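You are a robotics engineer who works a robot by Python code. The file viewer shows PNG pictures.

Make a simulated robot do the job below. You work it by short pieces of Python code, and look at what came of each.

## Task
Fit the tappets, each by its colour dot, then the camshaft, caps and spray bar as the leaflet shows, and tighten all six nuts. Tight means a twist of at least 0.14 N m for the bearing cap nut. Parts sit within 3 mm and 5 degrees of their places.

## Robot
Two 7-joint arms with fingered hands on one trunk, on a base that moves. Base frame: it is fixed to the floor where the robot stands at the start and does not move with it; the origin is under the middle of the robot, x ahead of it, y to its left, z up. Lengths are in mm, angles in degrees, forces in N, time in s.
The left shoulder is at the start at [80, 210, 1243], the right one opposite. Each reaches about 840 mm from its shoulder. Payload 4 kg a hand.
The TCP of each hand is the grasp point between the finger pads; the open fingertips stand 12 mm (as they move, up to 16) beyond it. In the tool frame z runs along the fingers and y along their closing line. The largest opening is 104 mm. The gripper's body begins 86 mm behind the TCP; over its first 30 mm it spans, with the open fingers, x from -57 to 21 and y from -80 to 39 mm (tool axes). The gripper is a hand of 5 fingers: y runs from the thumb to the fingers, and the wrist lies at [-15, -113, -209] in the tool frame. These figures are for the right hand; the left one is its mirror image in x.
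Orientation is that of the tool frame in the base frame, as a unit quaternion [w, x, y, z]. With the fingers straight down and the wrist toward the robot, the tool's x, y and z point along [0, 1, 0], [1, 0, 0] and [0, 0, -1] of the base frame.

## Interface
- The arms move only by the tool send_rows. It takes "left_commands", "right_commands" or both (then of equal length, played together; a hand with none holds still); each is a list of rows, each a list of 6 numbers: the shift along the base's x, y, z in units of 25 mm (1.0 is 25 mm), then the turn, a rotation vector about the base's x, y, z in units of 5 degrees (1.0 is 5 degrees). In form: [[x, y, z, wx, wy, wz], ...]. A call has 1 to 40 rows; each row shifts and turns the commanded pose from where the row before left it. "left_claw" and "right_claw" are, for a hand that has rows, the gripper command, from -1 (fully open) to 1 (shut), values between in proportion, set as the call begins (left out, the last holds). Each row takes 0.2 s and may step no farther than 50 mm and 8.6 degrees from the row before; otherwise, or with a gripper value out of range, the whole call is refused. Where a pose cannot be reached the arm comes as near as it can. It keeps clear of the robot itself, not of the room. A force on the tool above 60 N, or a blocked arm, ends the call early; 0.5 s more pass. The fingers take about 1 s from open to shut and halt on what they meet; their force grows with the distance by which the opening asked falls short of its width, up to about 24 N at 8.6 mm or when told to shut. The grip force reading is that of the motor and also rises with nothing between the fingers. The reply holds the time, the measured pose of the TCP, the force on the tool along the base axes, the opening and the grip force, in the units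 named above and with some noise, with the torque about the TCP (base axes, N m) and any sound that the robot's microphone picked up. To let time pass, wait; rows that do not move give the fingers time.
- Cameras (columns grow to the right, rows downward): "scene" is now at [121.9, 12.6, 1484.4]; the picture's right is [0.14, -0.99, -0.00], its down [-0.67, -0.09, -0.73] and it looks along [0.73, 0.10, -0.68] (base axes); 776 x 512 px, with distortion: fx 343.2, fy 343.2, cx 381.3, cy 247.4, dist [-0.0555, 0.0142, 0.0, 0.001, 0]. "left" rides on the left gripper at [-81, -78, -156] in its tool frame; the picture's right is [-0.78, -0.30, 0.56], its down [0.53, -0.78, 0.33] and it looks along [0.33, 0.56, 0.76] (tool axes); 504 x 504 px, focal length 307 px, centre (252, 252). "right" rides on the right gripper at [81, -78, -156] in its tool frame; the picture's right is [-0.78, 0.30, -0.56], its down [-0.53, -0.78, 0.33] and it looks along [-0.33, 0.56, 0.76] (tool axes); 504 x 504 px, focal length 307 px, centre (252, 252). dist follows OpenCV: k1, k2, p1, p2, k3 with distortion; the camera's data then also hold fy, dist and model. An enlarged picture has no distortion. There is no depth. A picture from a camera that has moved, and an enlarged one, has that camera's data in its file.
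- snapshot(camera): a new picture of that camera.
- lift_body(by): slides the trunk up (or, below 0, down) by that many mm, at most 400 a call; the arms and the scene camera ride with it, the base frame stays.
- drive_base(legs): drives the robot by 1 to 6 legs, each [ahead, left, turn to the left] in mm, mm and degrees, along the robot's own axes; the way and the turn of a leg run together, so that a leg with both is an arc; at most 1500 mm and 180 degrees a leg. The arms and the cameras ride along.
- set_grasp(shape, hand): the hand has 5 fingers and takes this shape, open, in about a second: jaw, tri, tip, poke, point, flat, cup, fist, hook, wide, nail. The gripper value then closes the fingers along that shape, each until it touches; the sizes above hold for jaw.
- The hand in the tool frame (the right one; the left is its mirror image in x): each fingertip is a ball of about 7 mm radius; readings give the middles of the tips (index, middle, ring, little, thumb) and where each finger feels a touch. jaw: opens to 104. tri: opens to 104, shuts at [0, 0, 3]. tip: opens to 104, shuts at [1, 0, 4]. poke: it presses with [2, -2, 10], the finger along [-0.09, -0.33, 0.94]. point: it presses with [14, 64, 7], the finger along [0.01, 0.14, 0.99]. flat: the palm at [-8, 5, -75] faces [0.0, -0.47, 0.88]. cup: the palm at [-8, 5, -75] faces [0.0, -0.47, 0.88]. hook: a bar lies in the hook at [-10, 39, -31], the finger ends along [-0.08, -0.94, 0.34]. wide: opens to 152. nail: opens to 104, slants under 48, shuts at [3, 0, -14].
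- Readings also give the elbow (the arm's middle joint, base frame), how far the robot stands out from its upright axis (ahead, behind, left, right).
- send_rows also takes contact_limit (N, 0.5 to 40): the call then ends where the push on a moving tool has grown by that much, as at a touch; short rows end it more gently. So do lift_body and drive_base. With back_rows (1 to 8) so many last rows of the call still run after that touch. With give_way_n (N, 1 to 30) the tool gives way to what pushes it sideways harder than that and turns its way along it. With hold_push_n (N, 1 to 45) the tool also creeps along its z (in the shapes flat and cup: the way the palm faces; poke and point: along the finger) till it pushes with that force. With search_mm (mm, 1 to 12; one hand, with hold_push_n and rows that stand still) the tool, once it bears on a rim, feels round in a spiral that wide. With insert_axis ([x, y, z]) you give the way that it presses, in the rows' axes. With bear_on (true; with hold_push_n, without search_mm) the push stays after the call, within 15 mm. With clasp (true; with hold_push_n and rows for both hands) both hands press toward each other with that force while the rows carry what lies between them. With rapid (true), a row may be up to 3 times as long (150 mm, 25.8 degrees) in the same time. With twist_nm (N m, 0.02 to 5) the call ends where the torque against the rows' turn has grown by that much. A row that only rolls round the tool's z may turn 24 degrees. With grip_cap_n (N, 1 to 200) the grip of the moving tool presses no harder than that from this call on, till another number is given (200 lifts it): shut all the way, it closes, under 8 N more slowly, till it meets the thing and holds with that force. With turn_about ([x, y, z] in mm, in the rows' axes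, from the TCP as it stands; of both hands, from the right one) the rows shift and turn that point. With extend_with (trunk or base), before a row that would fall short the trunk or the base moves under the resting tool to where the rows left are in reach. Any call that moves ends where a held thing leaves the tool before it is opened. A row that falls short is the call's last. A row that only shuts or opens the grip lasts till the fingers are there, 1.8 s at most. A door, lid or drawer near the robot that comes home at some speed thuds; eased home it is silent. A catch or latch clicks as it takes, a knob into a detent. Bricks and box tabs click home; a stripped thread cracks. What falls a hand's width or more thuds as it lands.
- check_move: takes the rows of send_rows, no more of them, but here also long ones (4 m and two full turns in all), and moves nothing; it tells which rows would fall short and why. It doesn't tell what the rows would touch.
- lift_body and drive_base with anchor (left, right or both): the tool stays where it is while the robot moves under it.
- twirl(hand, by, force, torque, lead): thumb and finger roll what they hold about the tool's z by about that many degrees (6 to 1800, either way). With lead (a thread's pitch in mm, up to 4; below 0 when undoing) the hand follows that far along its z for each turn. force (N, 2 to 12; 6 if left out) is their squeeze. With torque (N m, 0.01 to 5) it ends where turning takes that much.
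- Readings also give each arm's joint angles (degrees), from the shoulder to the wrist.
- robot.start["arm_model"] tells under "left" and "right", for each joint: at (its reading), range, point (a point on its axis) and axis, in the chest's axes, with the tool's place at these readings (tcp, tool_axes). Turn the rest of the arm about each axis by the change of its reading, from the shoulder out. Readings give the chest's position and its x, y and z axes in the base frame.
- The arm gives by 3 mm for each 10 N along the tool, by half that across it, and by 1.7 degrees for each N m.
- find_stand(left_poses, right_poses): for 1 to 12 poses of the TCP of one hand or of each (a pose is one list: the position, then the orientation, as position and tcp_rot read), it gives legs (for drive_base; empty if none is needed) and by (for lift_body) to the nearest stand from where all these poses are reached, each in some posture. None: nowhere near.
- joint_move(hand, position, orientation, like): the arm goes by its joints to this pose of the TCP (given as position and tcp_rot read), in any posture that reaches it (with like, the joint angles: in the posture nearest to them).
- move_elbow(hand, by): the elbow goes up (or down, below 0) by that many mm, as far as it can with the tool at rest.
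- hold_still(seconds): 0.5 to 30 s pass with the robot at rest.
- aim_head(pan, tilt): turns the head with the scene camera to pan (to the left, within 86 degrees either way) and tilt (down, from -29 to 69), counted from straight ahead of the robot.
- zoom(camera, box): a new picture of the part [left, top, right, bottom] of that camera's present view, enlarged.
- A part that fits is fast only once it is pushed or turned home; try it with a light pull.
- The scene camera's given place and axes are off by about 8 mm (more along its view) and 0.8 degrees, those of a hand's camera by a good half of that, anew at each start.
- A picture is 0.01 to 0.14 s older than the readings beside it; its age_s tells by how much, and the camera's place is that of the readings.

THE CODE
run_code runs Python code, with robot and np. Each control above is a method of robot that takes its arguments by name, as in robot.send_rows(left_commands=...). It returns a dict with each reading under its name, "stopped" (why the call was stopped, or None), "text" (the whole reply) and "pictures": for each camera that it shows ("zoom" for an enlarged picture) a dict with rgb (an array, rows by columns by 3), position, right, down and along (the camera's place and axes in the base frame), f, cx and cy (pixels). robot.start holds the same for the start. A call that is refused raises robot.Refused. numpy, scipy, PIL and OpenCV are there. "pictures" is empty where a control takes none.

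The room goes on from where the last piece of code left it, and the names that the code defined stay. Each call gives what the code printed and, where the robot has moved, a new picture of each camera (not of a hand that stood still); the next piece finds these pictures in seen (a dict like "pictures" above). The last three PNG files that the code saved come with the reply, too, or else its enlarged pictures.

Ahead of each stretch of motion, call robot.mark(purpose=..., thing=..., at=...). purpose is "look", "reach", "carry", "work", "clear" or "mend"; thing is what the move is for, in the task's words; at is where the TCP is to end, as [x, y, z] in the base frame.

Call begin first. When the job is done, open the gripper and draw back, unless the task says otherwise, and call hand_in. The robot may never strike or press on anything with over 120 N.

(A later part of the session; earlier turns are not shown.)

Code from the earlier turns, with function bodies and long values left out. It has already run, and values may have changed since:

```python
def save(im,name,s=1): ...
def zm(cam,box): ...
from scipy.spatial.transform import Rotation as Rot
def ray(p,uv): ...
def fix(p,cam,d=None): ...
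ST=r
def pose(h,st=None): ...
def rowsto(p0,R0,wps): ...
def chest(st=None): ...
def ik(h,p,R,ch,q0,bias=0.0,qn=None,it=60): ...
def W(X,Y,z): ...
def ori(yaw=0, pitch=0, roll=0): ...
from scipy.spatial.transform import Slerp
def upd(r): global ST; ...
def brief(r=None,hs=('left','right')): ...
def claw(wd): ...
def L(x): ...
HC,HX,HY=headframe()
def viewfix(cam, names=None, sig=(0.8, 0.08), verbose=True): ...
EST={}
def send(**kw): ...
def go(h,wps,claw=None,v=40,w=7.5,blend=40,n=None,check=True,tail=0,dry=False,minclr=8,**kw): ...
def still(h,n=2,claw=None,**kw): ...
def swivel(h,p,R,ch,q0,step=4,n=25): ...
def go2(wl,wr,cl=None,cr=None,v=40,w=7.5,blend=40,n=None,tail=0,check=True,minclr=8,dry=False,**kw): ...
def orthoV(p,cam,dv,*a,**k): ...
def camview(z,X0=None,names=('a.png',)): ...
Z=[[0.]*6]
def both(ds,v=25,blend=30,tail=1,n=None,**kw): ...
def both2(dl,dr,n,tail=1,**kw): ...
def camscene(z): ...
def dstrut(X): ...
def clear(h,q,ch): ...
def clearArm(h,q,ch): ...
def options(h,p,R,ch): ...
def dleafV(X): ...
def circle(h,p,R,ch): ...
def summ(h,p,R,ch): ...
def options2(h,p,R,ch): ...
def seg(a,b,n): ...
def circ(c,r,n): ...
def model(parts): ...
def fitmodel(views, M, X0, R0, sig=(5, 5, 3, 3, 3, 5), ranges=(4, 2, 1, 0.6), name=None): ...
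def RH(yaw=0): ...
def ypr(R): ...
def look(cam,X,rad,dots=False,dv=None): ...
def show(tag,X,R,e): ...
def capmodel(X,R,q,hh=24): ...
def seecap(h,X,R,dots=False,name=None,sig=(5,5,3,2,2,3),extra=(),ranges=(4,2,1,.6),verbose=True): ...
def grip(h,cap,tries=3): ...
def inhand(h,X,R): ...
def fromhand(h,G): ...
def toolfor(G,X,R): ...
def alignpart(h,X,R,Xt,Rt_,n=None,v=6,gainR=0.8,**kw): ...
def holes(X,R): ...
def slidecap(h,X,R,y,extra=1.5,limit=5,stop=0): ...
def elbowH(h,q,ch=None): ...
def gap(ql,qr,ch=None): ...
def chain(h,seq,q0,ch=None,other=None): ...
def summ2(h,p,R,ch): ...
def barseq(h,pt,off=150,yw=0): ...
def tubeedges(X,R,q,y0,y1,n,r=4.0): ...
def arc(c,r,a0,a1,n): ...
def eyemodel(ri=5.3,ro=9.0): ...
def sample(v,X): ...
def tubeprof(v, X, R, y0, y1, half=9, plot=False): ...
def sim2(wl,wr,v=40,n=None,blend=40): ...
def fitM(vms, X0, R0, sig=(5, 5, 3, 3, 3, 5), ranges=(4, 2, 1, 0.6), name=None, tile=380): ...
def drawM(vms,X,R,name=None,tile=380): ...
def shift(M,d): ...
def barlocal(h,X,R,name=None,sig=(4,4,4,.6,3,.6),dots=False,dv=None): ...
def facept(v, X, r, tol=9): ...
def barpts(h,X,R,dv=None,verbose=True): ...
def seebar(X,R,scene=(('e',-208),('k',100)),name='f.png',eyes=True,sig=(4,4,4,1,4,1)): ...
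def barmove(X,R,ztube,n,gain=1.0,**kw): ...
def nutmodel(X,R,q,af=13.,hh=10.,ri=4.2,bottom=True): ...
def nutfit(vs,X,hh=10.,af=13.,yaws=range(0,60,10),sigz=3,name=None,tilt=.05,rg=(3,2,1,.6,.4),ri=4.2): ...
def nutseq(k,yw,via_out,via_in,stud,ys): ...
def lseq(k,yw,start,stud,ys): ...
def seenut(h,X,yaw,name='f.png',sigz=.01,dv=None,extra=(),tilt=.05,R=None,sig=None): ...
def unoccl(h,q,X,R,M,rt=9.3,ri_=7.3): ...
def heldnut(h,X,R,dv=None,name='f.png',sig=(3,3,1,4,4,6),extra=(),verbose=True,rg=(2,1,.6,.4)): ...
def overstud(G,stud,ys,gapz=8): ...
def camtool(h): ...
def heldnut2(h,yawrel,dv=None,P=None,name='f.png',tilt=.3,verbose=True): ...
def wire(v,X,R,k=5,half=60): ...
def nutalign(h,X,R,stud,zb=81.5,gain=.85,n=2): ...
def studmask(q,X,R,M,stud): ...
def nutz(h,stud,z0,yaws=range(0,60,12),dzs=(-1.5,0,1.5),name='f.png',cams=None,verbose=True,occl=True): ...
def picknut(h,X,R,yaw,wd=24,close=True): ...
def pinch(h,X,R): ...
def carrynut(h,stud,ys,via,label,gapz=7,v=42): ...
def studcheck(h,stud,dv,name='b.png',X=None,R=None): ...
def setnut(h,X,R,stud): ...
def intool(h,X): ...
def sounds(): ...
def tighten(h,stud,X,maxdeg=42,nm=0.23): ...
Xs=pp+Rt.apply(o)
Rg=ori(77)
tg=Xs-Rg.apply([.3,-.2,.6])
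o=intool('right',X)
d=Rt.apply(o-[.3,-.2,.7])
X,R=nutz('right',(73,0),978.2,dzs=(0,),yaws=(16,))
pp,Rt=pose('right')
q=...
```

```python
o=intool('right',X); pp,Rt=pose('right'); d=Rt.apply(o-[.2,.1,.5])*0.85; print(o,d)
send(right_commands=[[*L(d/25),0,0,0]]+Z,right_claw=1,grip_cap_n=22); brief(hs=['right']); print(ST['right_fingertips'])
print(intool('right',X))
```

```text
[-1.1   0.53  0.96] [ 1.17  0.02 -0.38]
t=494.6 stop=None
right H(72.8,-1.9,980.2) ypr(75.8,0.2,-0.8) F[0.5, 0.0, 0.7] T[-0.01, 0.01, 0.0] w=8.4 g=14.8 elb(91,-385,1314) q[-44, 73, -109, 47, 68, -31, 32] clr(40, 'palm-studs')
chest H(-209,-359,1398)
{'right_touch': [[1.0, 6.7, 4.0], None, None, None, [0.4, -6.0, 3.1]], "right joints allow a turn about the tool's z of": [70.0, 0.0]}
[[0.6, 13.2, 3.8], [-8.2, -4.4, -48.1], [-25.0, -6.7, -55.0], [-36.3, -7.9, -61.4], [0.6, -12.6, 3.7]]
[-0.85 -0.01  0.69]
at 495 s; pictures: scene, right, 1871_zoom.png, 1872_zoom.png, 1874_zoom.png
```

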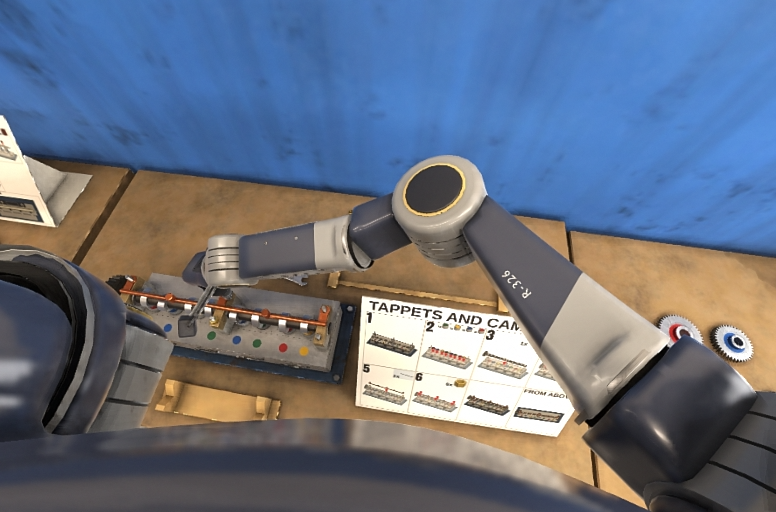

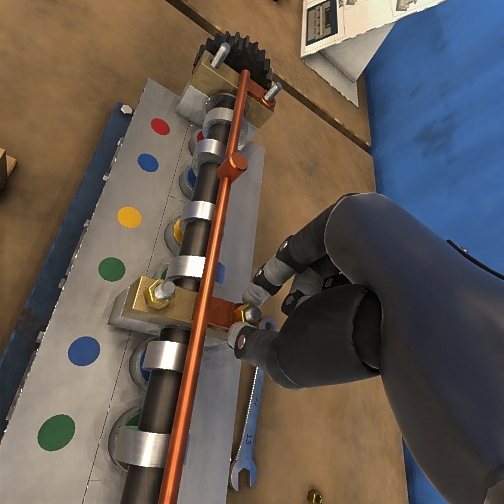

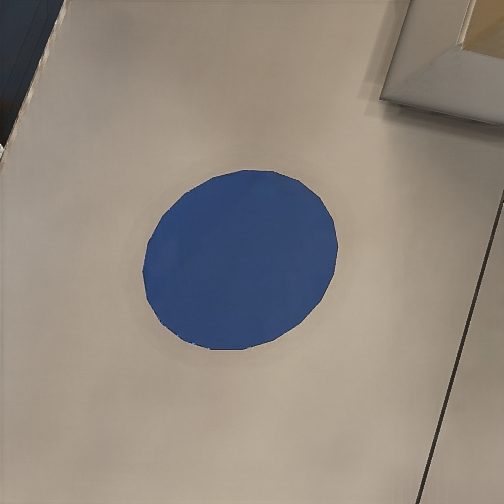

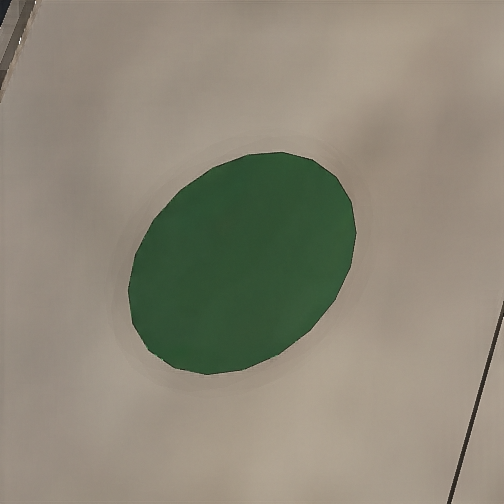

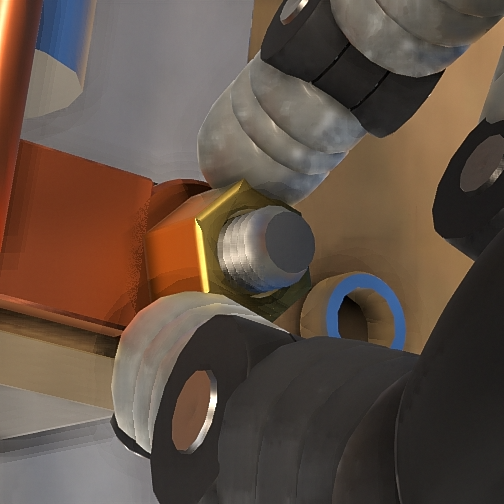

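```python
robot.mark(purpose='work',thing='second nut, tighten',at=L(pose('right')[0]))
send(right_commands=Z+[[0,0,0,0,0,-2.5/5]]*10,twist_nm=0.24); brief(hs=['right']); print(ST['right_fingertips'],sounds())
print(intool('right',X))
X,R=nutz('right',(73,0),978.2,dzs=(0,),yaws=(4,12))
```

```text
t=497.3 stop=None
right H(72.6,-0.3,979.9) ypr(51.1,0.3,-1.0) F[-2.9, 0.6, -0.2] T[-0.01, 0.0, 0.08] w=8.9 g=22.1 elb(67,-362,1318) q[-50, 74, -110, 47, 52, -45, 71] clr(38, 'palm-studs')
chest H(-211,-358,1396)
{'right_touch': [[0.7, 6.1, 2.3], None, None, None, [-1.7, -7.0, 1.5]], "right joints allow a turn about the tool's z of": [50.0, -20.0]}
[[2.0, 10.8, 2.7], [-8.0, -3.4, -57.8], [-24.6, -4.5, -65.9], [-37.0, -6.5, -71.5], [-1.5, -10.5, 2.0]] []
[-0.28 -0.54  0.37]
nut top [73.01 -0.01 73.26] gap to seat -0.73 yaw 9.4 tilt [-0.01 -0.  ] ['36/37']
at 497 s; pictures: scene, right, f.png
```

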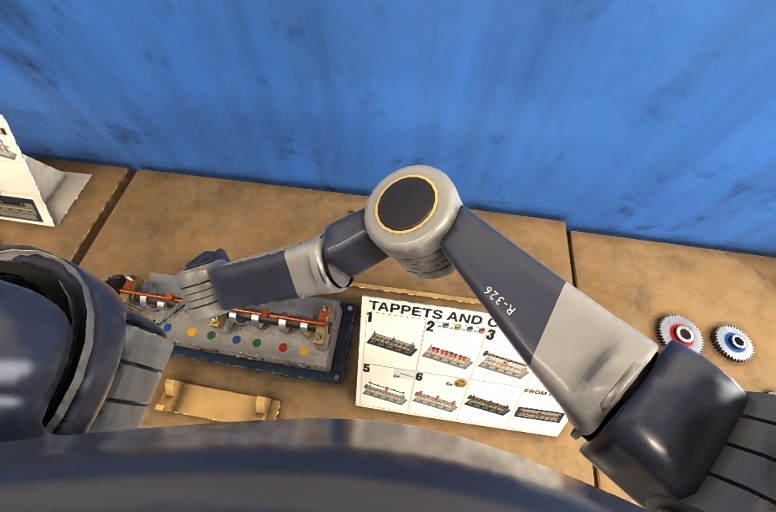

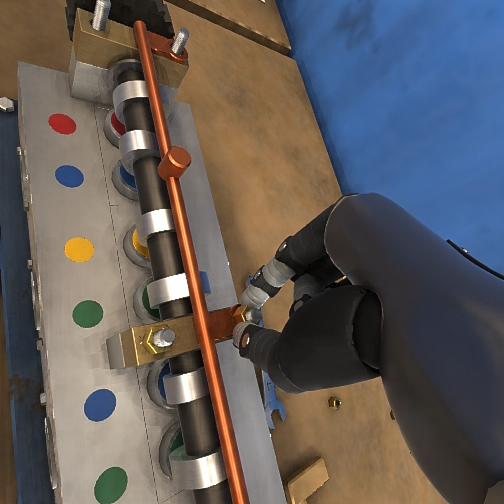

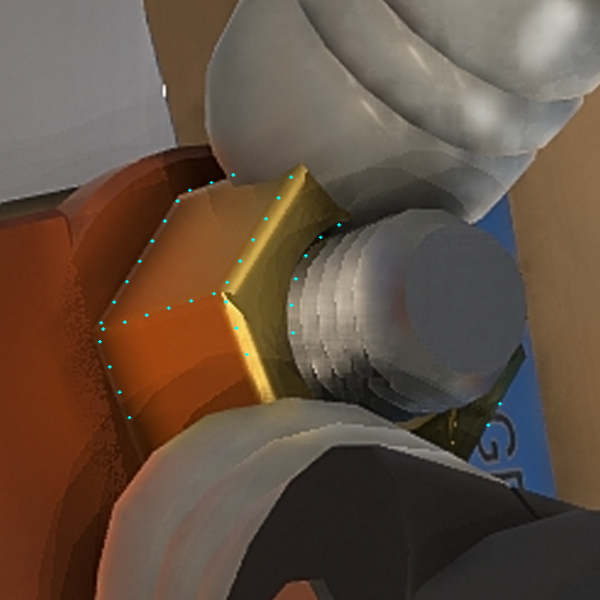

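```python
def state(h,stud,X,yaws):
    brief(hs=[h]); f=np.array(ST[h+'_fingertips']); print('   index',f[0],'thumb',f[4],sounds())
    X,R=nutz(h,stud,X[2],dzs=(0,),yaws=yaws); print('   nut in tool',intool(h,X).round(2)); return X,R
send(right_commands=[[0,0,0,0,0,-2/5]]*4)
X,R=state('right',(73,0),X,(0,6))
```

```text
t=498.6 stop=None
right H(76.7,2.7,978.7) ypr(42.9,0.3,-1.0) F[3.5, 6.5, 0.7] T[0.03, -0.01, -0.01] w=6.2 g=21.7 elb(58,-356,1315) q[-53, 74, -109, 44, 50, -50, 78] clr(39, 'palm-studs')
chest H(-209,-356,1396)
{"right joints allow a turn about the tool's z of": [40.0, -30.0]}
   index [2.  3.2 0.7] thumb [ 9.7  6.8 -5.5] []
nut top [73.   -0.01 73.12] gap to seat -0.87 yaw 58.7 tilt [-0.01 -0.  ] ['60/69']
   nut in tool [ 1.12 -4.57  0.31]
at 499 s; pictures: scene, right, f.png
```

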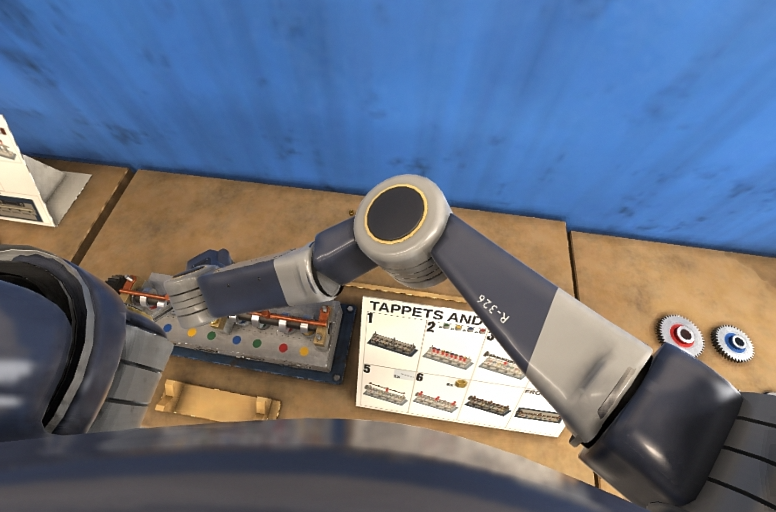

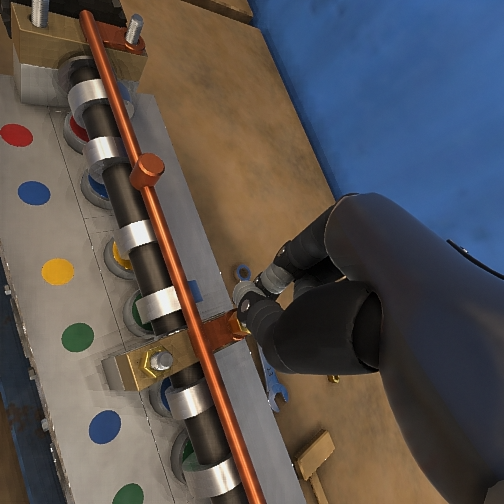

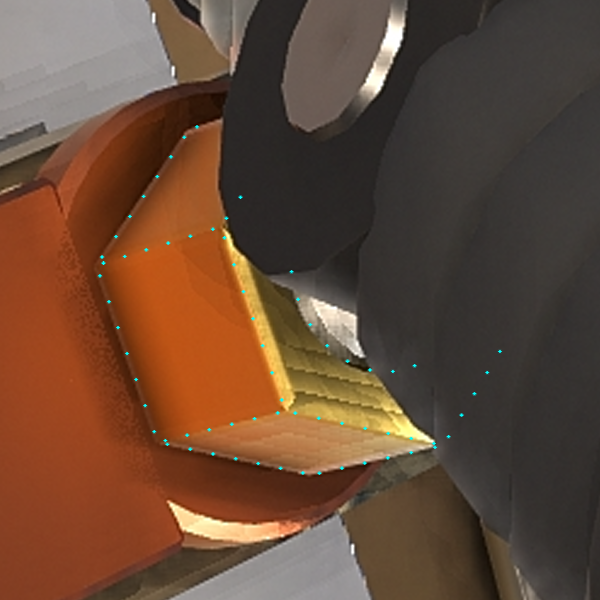

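```python
robot.mark(purpose='mend',thing='second nut, grip it again',at=L(W(73,0,980)))
upd(robot.set_grasp(shape='nail',hand='left')); print(ST['left_fingertips'],ST['left_grip_width'])
send(right_commands=Z*3,left_commands=Z*3,right_claw=claw(24),left_claw=claw(16)); brief()
print(ST['left_fingertips'],ST['left_grip_width'])
pp,Rt=pose('left'); p,q=look('left',pp+Rt.apply([0,0,-15]),50); save(p['rgb'],'a.png',2)
p,q=look('right',pp+Rt.apply([0,0,-40]),80); save(p['rgb'],'b.png',2)
```

```text
[[-1.4, 56.9, 3.2], [8.7, -4.0, -46.4], [25.7, -6.8, -54.3], [35.6, -8.8, -61.9], [-0.8, -57.7, 2.6]] 97.4
t=504.6 stop=None
left H(-30.4,430.3,1102.6) ypr(44.9,-0.5,0.0) F[-0.4, -0.1, -0.1] T[0.0, -0.01, 0.03] w=16.4 g=0.1 elb(-126,77,1202) q[90, 53, 0, 56, 25, -82, -42] clr(188, 'elbow-studs')
right H(82.2,14.6,987.0) ypr(42.4,1.3,-0.1) F[9.0, 29.7, -0.2] T[0.14, -0.01, -0.16] w=23.0 g=0.1 elb(56,-354,1318) q[-54, 74, -108, 42, 50, -50, 78] clr(46, 'palm-studs')
chest H(-209,-353,1396)
{'left_mean force': [0.01, -0.06, 0.02], 'right_mean force': [6.76, 20.8, 0.49], 'right_touch': [None, None, None, None, [-2.9, -15.1, 4.2]], "left joints allow a turn about the tool's z of": [40.0, -130.0], "right joints allow a turn about the tool's z of": [40.0, -30.0]}
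[[-3.0, 15.6, -14.7], [9.6, -2.7, -46.8], [25.7, -6.8, -54.3], [35.6, -8.8, -61.9], [-2.2, -16.4, -14.9]] 16.4
at 505 s; pictures: scene, right, a.png, b.png
```

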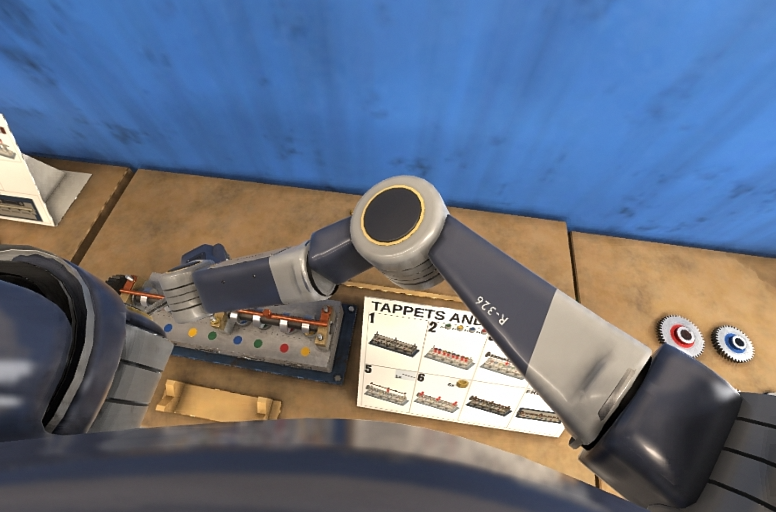

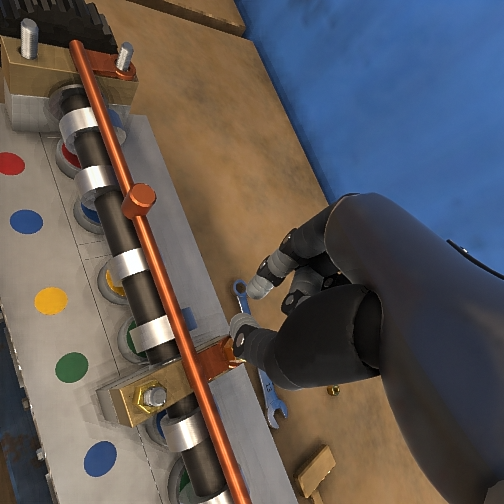

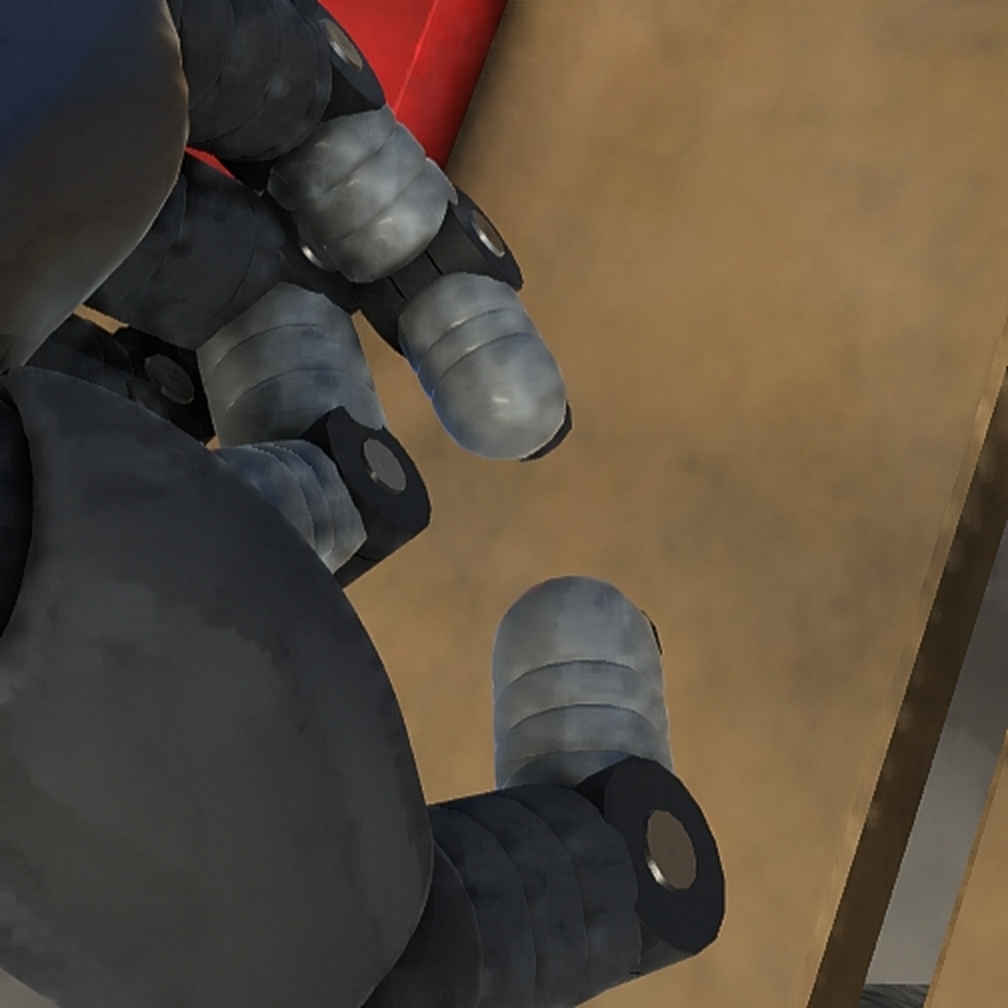

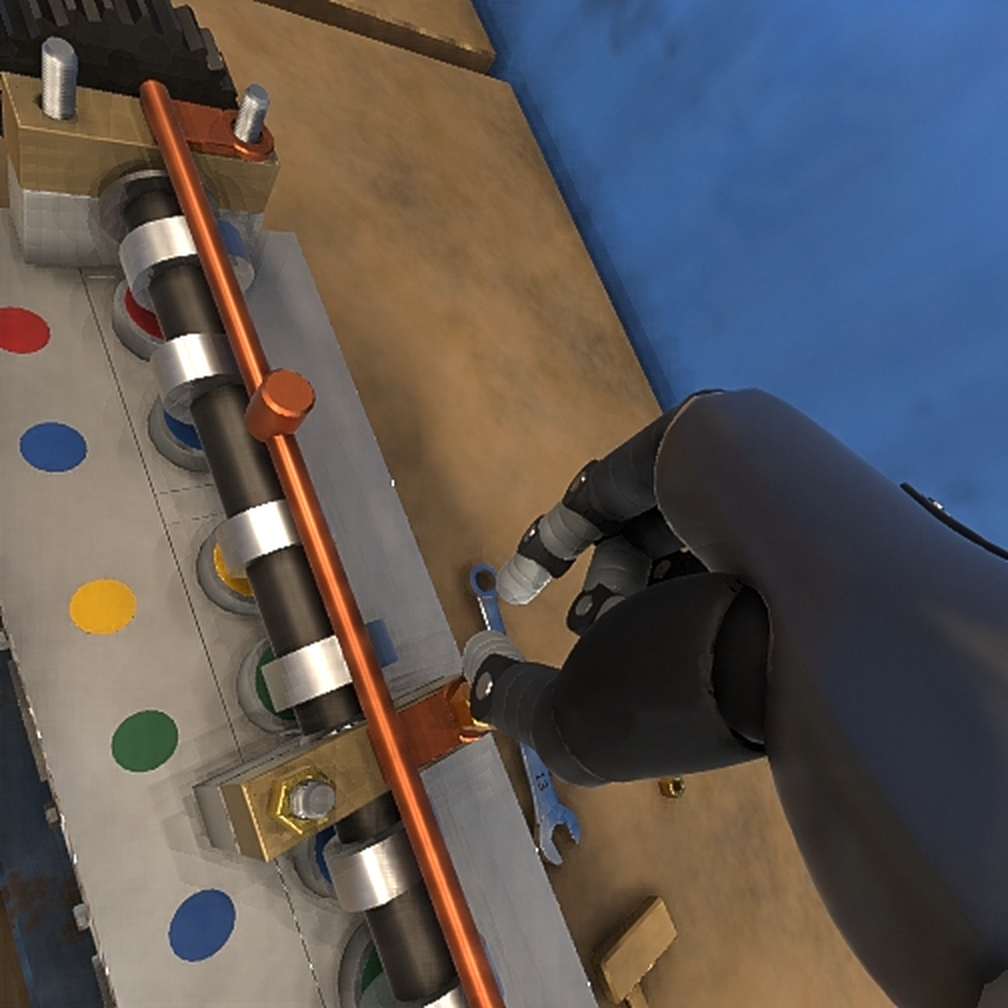

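```python
d1=HX*10+HY*16+np.array([0,0,8.])
send(right_commands=[[*L(d1/25/2),0,0,0]]*2+[[0,0,9/25,0,0,0]]*2+Z); EST.clear(); brief(hs=['right']); print(ST['right_fingertips'],sounds())
X,R=nutz('right',(73,0),978.2,dzs=(0,),yaws=(0,15,30,45))
X1,R1=nutz('right',(19,0),974.5,dzs=(0,),yaws=(27,),name='a.png')
```

```text
t=506.1 stop=None
right H(84.3,16.9,1006.0) ypr(43.1,-0.0,-1.0) F[-0.4, 0.6, 0.8] T[0.01, -0.02, 0.03] w=23.8 g=0.0 elb(57,-345,1324) q[-54, 75, -106, 41, 54, -52, 72] clr(66, 'palm-studs')
chest H(-210,-357,1395)
{"right joints allow a turn about the tool's z of": [30.0, -40.0]}
[[0.8, 18.7, 4.0], [-9.6, -4.0, -47.1], [-24.7, -7.2, -55.2], [-37.3, -7.8, -61.9], [-0.7, -20.6, 3.7]] []
nut top [73.   -0.04 73.41] gap to seat -0.58 yaw 58.6 tilt [-0.02  0.  ] ['76/76']
nut top [19.45 -0.31 67.87] gap to seat -2.12 yaw 28.4 tilt [-0.02 -0.01] ['87/87']
at 506 s; pictures: scene, right, left, f.png, a.png
```

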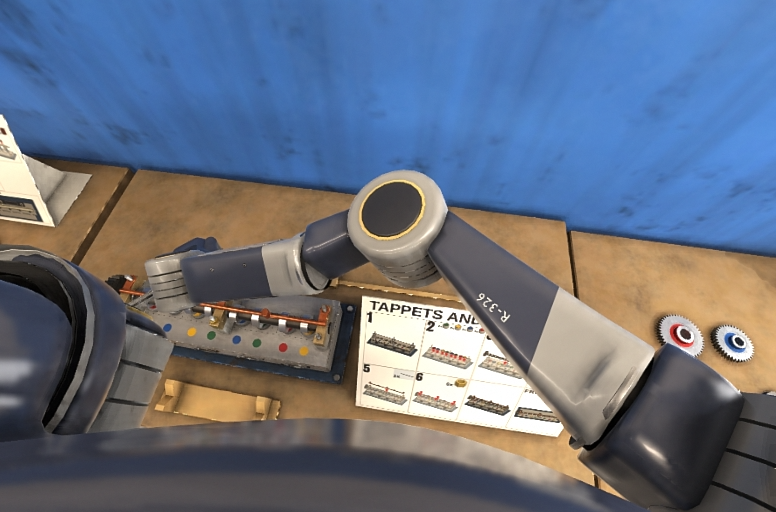

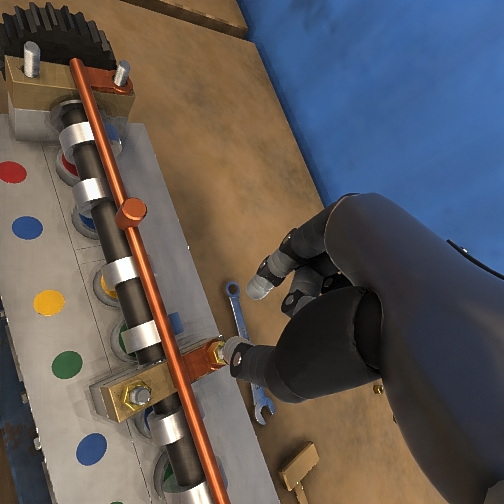

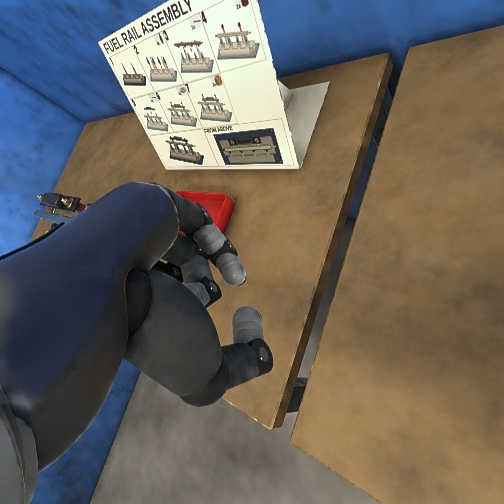

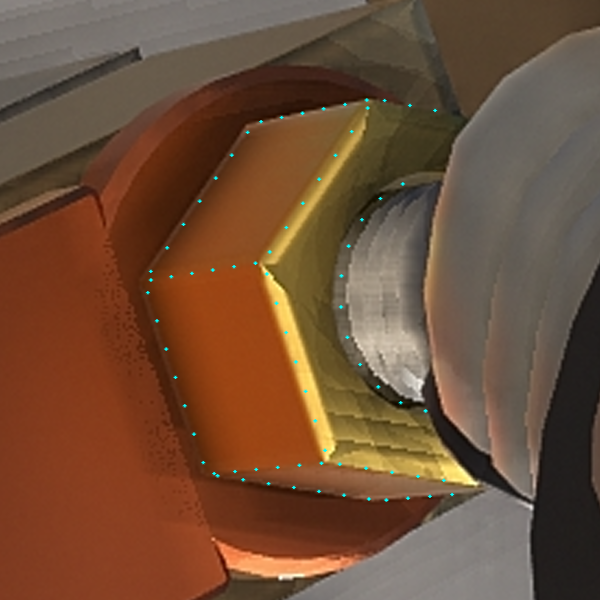

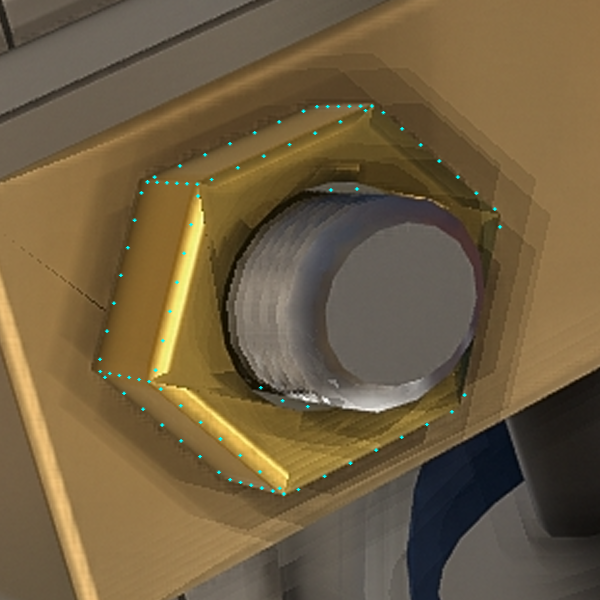

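```python
upd(robot.set_grasp(shape='nail',hand='right')); EST.clear()
NP0=np.array([2.6,-.4,-17.8])
def nailP(h): return NP0*[1 if h=='right' else -1,1,1]
o=intool('right',X); pp,Rt=pose('right'); Xs=pp+Rt.apply(o)
Rg=ori(62); tg=Xs-Rg.apply(nailP('right'))
wps=[(tg+[0,0,32],Rg),(tg+[0,0,14],Rg)]
go('right',wps,dry=True)
go('right',wps,claw=claw(24),v=8,blend=6,tail=1); brief(hs=['right']); print(ST['right_fingertips'])
X,R=nutz('right',(73,0),978.2,dzs=(0,),yaws=(58,)); print(intool('right',X))
```

```text
5 every row is in reach (array([ -46.,   72., -108.,   47.,   56.,  -38.,   55.]), np.float64(0.0), (36, 'palm-studs', 4))
t=510.6 stop=None
right H(73.6,-2.9,976.1) ypr(62.0,-0.0,0.1) F[-0.3, 0.1, -0.2] T[0.03, 0.0, -0.01] w=23.5 g=0.1 elb(84,-380,1310) q[-46, 72, -108, 48, 55, -38, 56] clr(34, 'palm-studs')
chest H(-210,-356,1394)
{"right joints allow a turn about the tool's z of": [60.0, -10.0]}
[[2.8, 17.2, -15.2], [-9.0, -4.1, -47.8], [-24.9, -7.5, -56.1], [-36.1, -7.8, -63.1], [1.2, -20.5, -15.7]]
nut top [73.01 -0.08 73.17] gap to seat -0.83 yaw 58.6 tilt [ 0.   -0.01] ['93/93']
[ 1.17  0.78 -3.71]
at 511 s; pictures: scene, right, f.png
```

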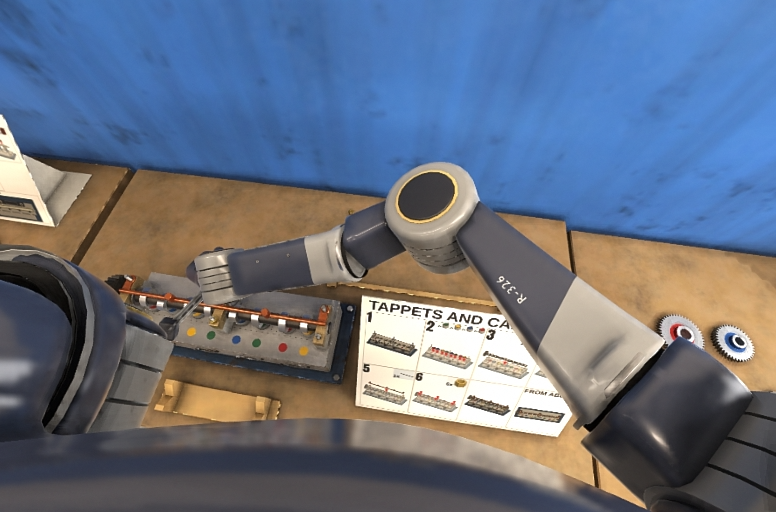

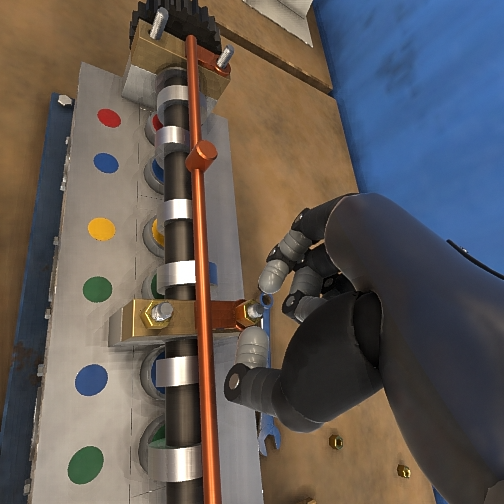

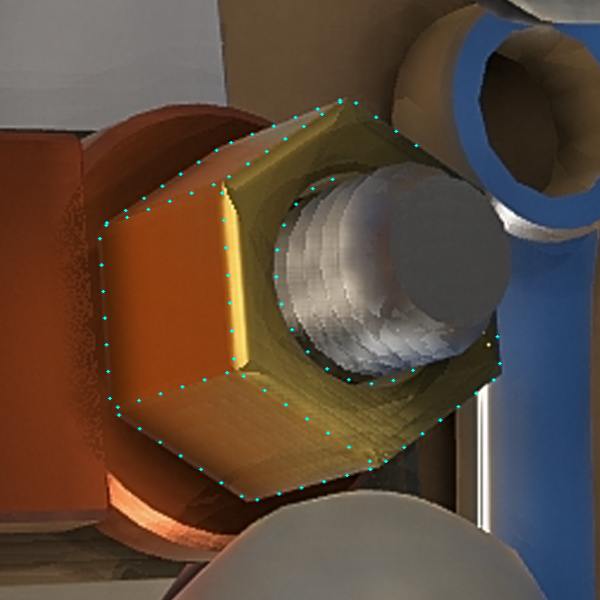

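```python
pp,Rt=pose('right'); dv=viewfix('right',verbose=False)
p=zm('right',[200,210,370,440]); q=fix(p,'right',dv); save(p['rgb'],'a.png',2); print(p['rgb'].shape)
full=robot.snapshot(camera='right')['pictures']['right']; qf=fix(full,'right',dv)
def intoolray(uv,x):
    o,d=ray(qf,uv); d=Rt.inv().apply(d); c=camtool('right'); return (c+d*(x-c[0])/d[0]).round(1)
for nm,uv,xs in (('thumb IP',(235,383),(9,11,13)),('index DIP',(277,243),(8,10)),('index PIP',(301,220),(10,12)),('middle DIP',(291,303),(-4,-2))):
    print(nm,[intoolray(uv,x) for x in xs])
```

```text
(504, 504, 3)
thumb IP [array([  9. , -43.6, -23. ]), array([ 11. , -44.4, -26.6]), array([ 13. , -45.2, -30.2])]
index DIP [array([  8. ,  42.2, -17. ]), array([ 10. ,  39. , -20.7])]
index PIP [array([ 10. ,  47.5, -39.4]), array([ 12. ,  44.1, -42.6])]
middle DIP [array([ -4. ,   3. , -30.4]), array([ -2. ,   1.2, -33.3])]
at 511 s; pictures: a.png
```

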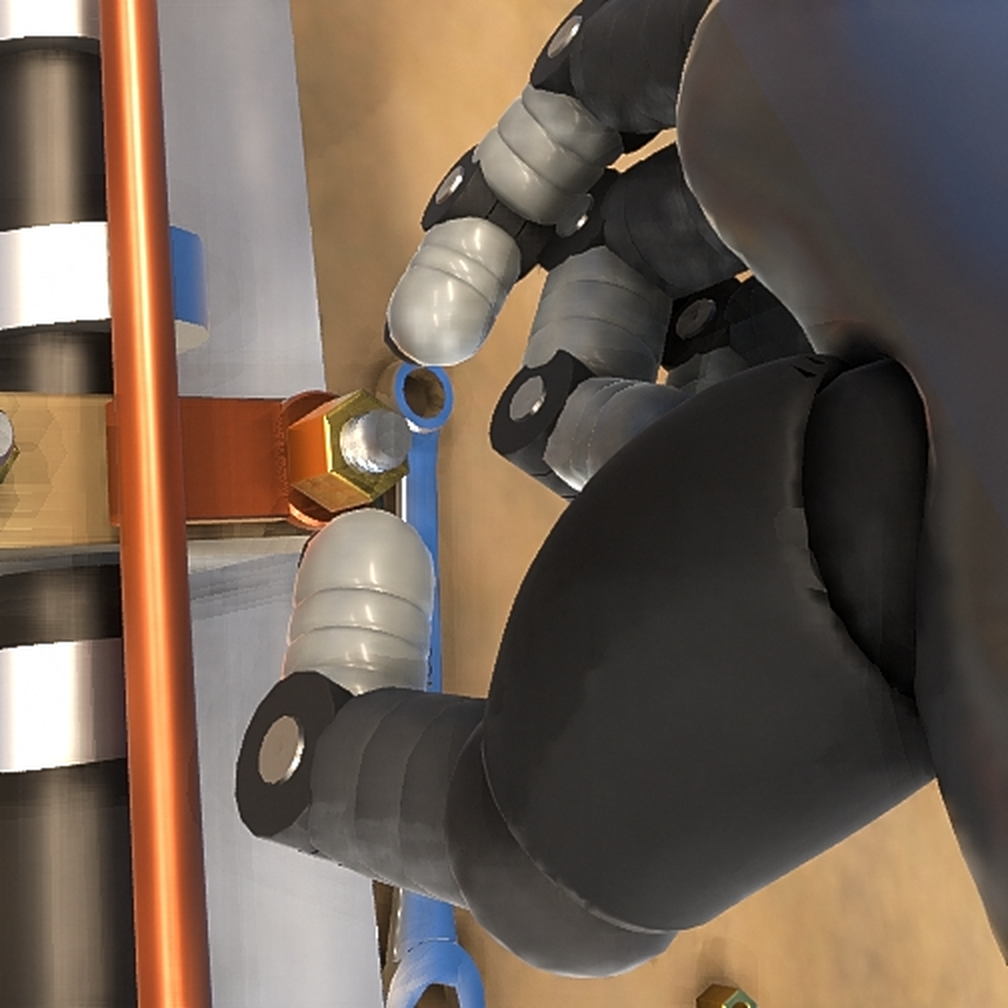

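```python
NP0=np.array([2.2,-.6,-18.3])
o=intool('right',X); pp,Rt=pose('right'); d=Rt.apply(o-nailP('right')); print(d)
send(right_commands=[[*L(d*f/25),0,0,0] for f in (.25,.35,.25,.15)]+Z,contact_limit=3); brief(hs=['right'])
o=intool('right',X); print(o)
if ST['stopped'] is None and np.abs(o-nailP('right')).max()<1.6:
    robot.mark(purpose='work',thing='second nut, tighten',at=L(pose('right')[0]))
    r=upd(robot.twirl(hand='right',by=200,force=10,torque=0.2,lead=1.0)); EST.clear()
    X,R=state('right',(73,0),X,range(0,60,12))
```

```text
[  1.57   0.66 -14.6 ]
t=511.9 stop=None
right H(75.9,-0.9,960.7) ypr(62.0,-0.0,0.1) F[-1.1, -0.6, -0.5] T[0.0, -0.02, 0.01] w=23.4 g=0.1 elb(79,-377,1298) q[-47, 71, -108, 45, 55, -36, 55] clr(20, 'palm-studs')
chest H(-210,-356,1394)
{"right joints allow a turn about the tool's z of": [60.0, -10.0]}
[  2.56  -0.99 -18.55]
t=549.7 stop=None
right H(74.5,-0.4,962.7) ypr(44.9,-0.4,1.1) F[0.1, -0.1, 0.3] T[-0.02, 0.05, 0.02] w=17.7 g=0.0 elb(57,-381,1262) q[-50, 63, -89, 43, 35, -52, 69] clr(22, 'palm-studs')
chest H(-211,-357,1397)
{'left_mean force': [0.04, -0.05, 0.0], 'right_mean force': [0.0, 0.33, 0.2], 'fingers rolled': 200.0, 'strokes': 6}
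   index [  2.7  16.6 -13.1] thumb [  1.8 -15.7 -14.7] []
nut top [73.01 -0.08 72.99] gap to seat -1.00 yaw 1.3 tilt [-0.01  0.  ] ['60/63']
   nut in tool [  2.22  -0.15 -16.02]
at 550 s; pictures: scene, right, f.png
```

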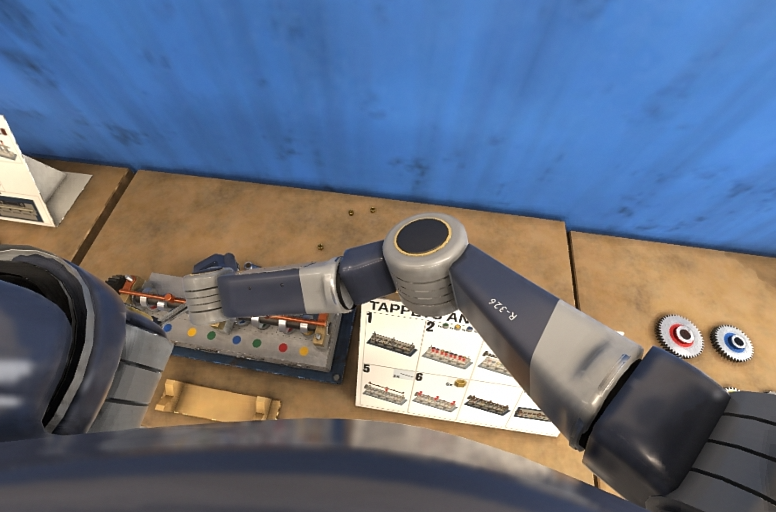

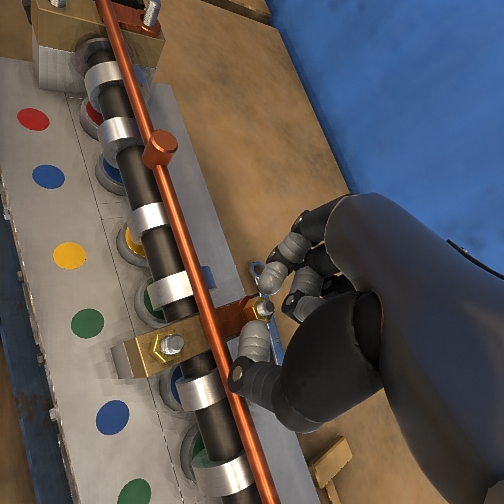

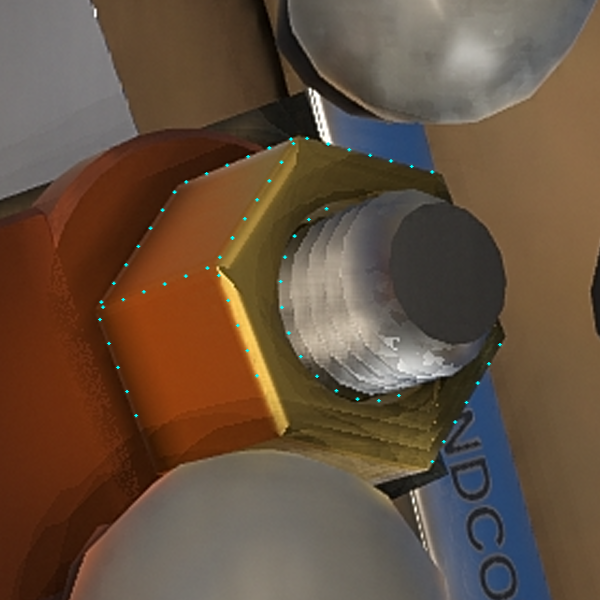

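```python
def squareup(h,X,yaw,P=None,n=None):
    P=nailP(h) if P is None else P
    o=intool(h,X); pp,Rt=pose(h); Xs=pp+Rt.apply(o); Rg=ori(yaw); EST.pop(h,None)
    # turn about the nut
    k=max(2,int(np.ceil(np.degrees((Rg*Rt.inv()).magnitude())/7))); sl=Slerp([0,1],Rot.concatenate([Rt,Rg])); pts=[]
    for t in np.linspace(0,1,k+1)[1:]: Rk=sl(t); pts.append((Xs-Rk.apply(o+(P-o)*t),Rk))
    send(**{h+'_commands':rowsto(pp,Rt,pts)+Z}); o=intool(h,X); print('nut in tool',o.round(2)); return o
def turnrows(h,deg,n,P=None):
    P=nailP(h) if P is None else P
    pp,Rt=pose(h); c=pp+Rt.apply(P); pts=[]
    for t in np.linspace(0,1,n+1)[1:]: Rk=Rot.from_euler('z',-deg*t,degrees=True)*Rt; pts.append((c-Rk.apply(P),Rk))
    return rowsto(pp,Rt,pts)
o=squareup('right',X,68)
grip('right',20); X,R=state('right',(73,0),X,(1,))
for k in range(3):
    send(right_commands=turnrows('right',8,2)); X,R=state('right',(73,0),X,(ypr(R)[0]-3,))
    if abs(ST['right_fingertips'][4][0]-2)>6 or ST['right_fingertips'][4][1]>-8: break
```

```text
nut in tool [  1.52  -1.77 -18.22]
grip 19.9 8.7 [[6.7, 6.4, -7.4], None, None, None, [-0.3, -6.6, -9.5]]
t=552.2 stop=None
right H(76.2,-2.3,961.0) ypr(68.0,0.1,-0.1) F[2.9, 0.4, 1.9] T[0.02, 0.04, -0.07] w=8.7 g=19.9 elb(77,-399,1259) q[-45, 63, -89, 44, 47, -39, 37] clr(22, 'palm-studs')
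chest H(-210,-357,1397)
{'left_mean force': [-0.07, 0.22, 0.03], 'right_mean force': [0.16, 0.21, 1.22], 'right_touch': [[6.7, 6.4, -7.4], None, None, None, [-0.3, -6.6, -9.5]], "right joints allow a turn about the tool's z of": [60.0, -10.0]}
   index [  5.2  10.3 -12.9] thumb [  3.5 -13.3 -15.5] []
nut top [73.    0.03 73.09] gap to seat -0.91 yaw 3.4 tilt [-0.01 -0.01] ['49/50']
   nut in tool [  2.77  -1.79 -17.32]
t=553.1 stop=None
right H(74.9,-0.2,963.1) ypr(60.4,-0.0,0.1) F[1.1, 3.1, 0.8] T[-0.03, 0.0, 0.01] w=6.8 g=20.0 elb(69,-396,1262) q[-46, 64, -90, 45, 42, -43, 50] clr(20, 'palm-studs')
chest H(-210,-356,1394)
{'right_touch': [[-1.1, 4.5, -8.7], None, None, None, [-3.7, -7.4, -7.9]], "right joints allow a turn about the tool's z of": [50.0, -20.0]}
   index [  2.9   9.5 -13.5] thumb [ -0.5 -12.4 -14.8] []
nut top [73.    0.01 73.05] gap to seat -0.94 yaw 6.5 tilt [-0.  0.] ['42/42']
   nut in tool [  1.07  -1.99 -16.99]
t=553.9 stop=None
right H(74.7,-0.4,963.2) ypr(52.5,0.3,-0.0) F[1.5, 5.7, -0.4] T[-0.04, -0.01, 0.1] w=6.3 g=19.9 elb(61,-385,1258) q[-48, 63, -90, 45, 36, -48, 61] clr(20, 'palm-studs')
chest H(-210,-356,1394)
{'right_touch': [[-1.1, 6.6, -8.4], None, None, None, [-0.2, -8.4, -8.9]], "right joints allow a turn about the tool's z of": [50.0, -30.0]}
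   index [  2.9   9.5 -13.5] thumb [ -0.5 -12.4 -14.8] []
nut top [73.    0.01 73.  ] gap to seat -1.00 yaw 1.2 tilt [-0.  0.] ['41/41']
   nut in tool [  1.08  -1.66 -16.75]
t=554.5 stop=None
right H(74.8,-0.6,963.2) ypr(44.5,-0.0,-0.3) F[1.5, 4.8, 2.2] T[-0.01, 0.01, 0.12] w=6.3 g=19.5 elb(52,-377,1259) q[-52, 63, -88, 42, 34, -53, 69] clr(21, 'palm-studs')
chest H(-210,-356,1394)
{'right_touch': [[-0.9, 4.4, -7.1], None, None, None, [1.7, -8.3, -8.5]], "right joints allow a turn about the tool's z of": [40.0, -40.0]}
   index [  2.9   9.5 -13.5] thumb [ -0.5 -12.4 -14.8] []
nut top [73.    0.01 72.99] gap to seat -1.00 yaw 53.8 tilt [-0.  0.] ['40/40']
   nut in tool [  1.05  -1.84 -16.73]
at 555 s; pictures: scene, right, f.png
```

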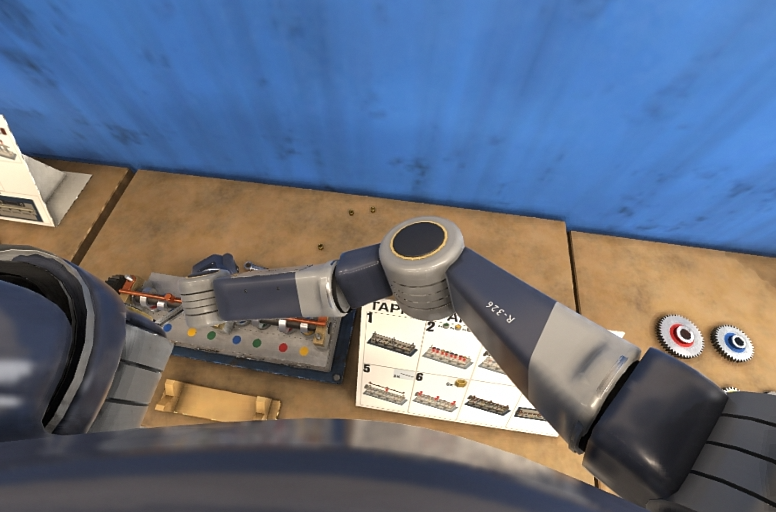

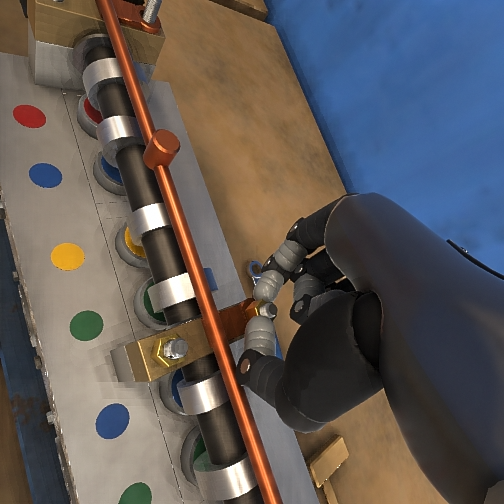

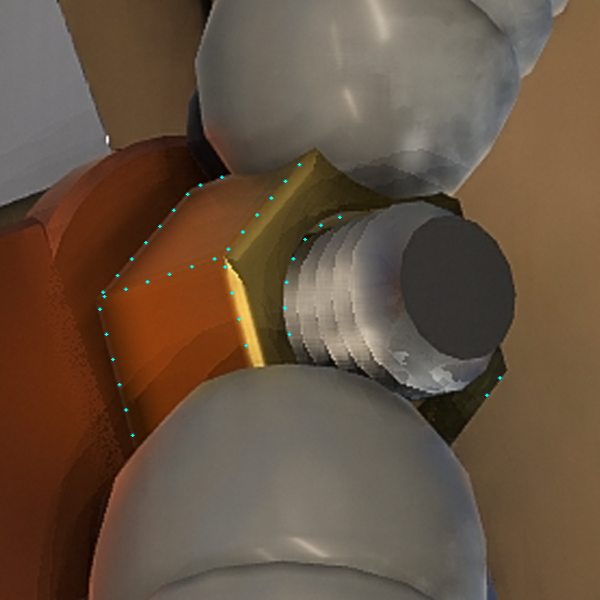

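```python
NP0=np.array([1.6,-1.8,-17.8])
def backstroke(h,X,deg,wd=21,n=None):
    # open, then swing back about the nut and centre on it
    still(h,n=1,claw=claw(wd)); o=intool(h,X); P=nailP(h); pp,Rt=pose(h); Xs=pp+Rt.apply(o); n=n or max(2,int(np.ceil(abs(deg)/8))); pts=[]
    for t in np.linspace(0,1,n+1)[1:]: Rk=Rot.from_euler('z',deg*t,degrees=True)*Rt; pts.append((Xs-Rk.apply(o+(P-o)*t),Rk))
    rows=rowsto(pp,Rt,pts); c=robot.check_move(**{h+'_commands':rows}); assert 'fall short' not in c['text'],c['text']
    send(**{h+'_commands':rows+Z}); o=intool(h,X); print('nut in tool',o.round(2)); return o
def stroke(h,stud,X,deg,nm=0.2,cap=20):
    grip(h,cap); t0=ST[h+'_wrist_torque'][2]; print('   twist at the grip',t0)
    send(**{h+'_commands':turnrows(h,deg,int(round(deg/5)))},twist_nm=float(np.clip(nm-t0*0.7,0.1,0.3)))
    return state(h,stud,X,range(0,60,12))
o=backstroke('right',X,66); brief(hs=['right'])
X,R=nutz('right',(73,0),X[2],dzs=(0,),yaws=(54,))
```

```text
nut in tool [  1.29  -0.15 -19.91]
t=559.3 stop=None
right H(74.1,-0.2,958.9) ypr(109.9,0.3,-0.3) F[-0.1, 0.8, 0.6] T[0.0, 0.01, -0.01] w=20.6 g=0.0 elb(51,-385,1250) q[-50, 62, -70, 24, 92, -46, -55] clr(18, 'palm-studs')
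chest H(-209,-357,1394)
{"right joints allow a turn about the tool's z of": [10.0, -10.0]}
nut top [73.03 -0.02 72.92] gap to seat -1.08 yaw 55.2 tilt [-0.01 -0.01] ['83/87']
at 559 s; pictures: scene, right, f.png
```

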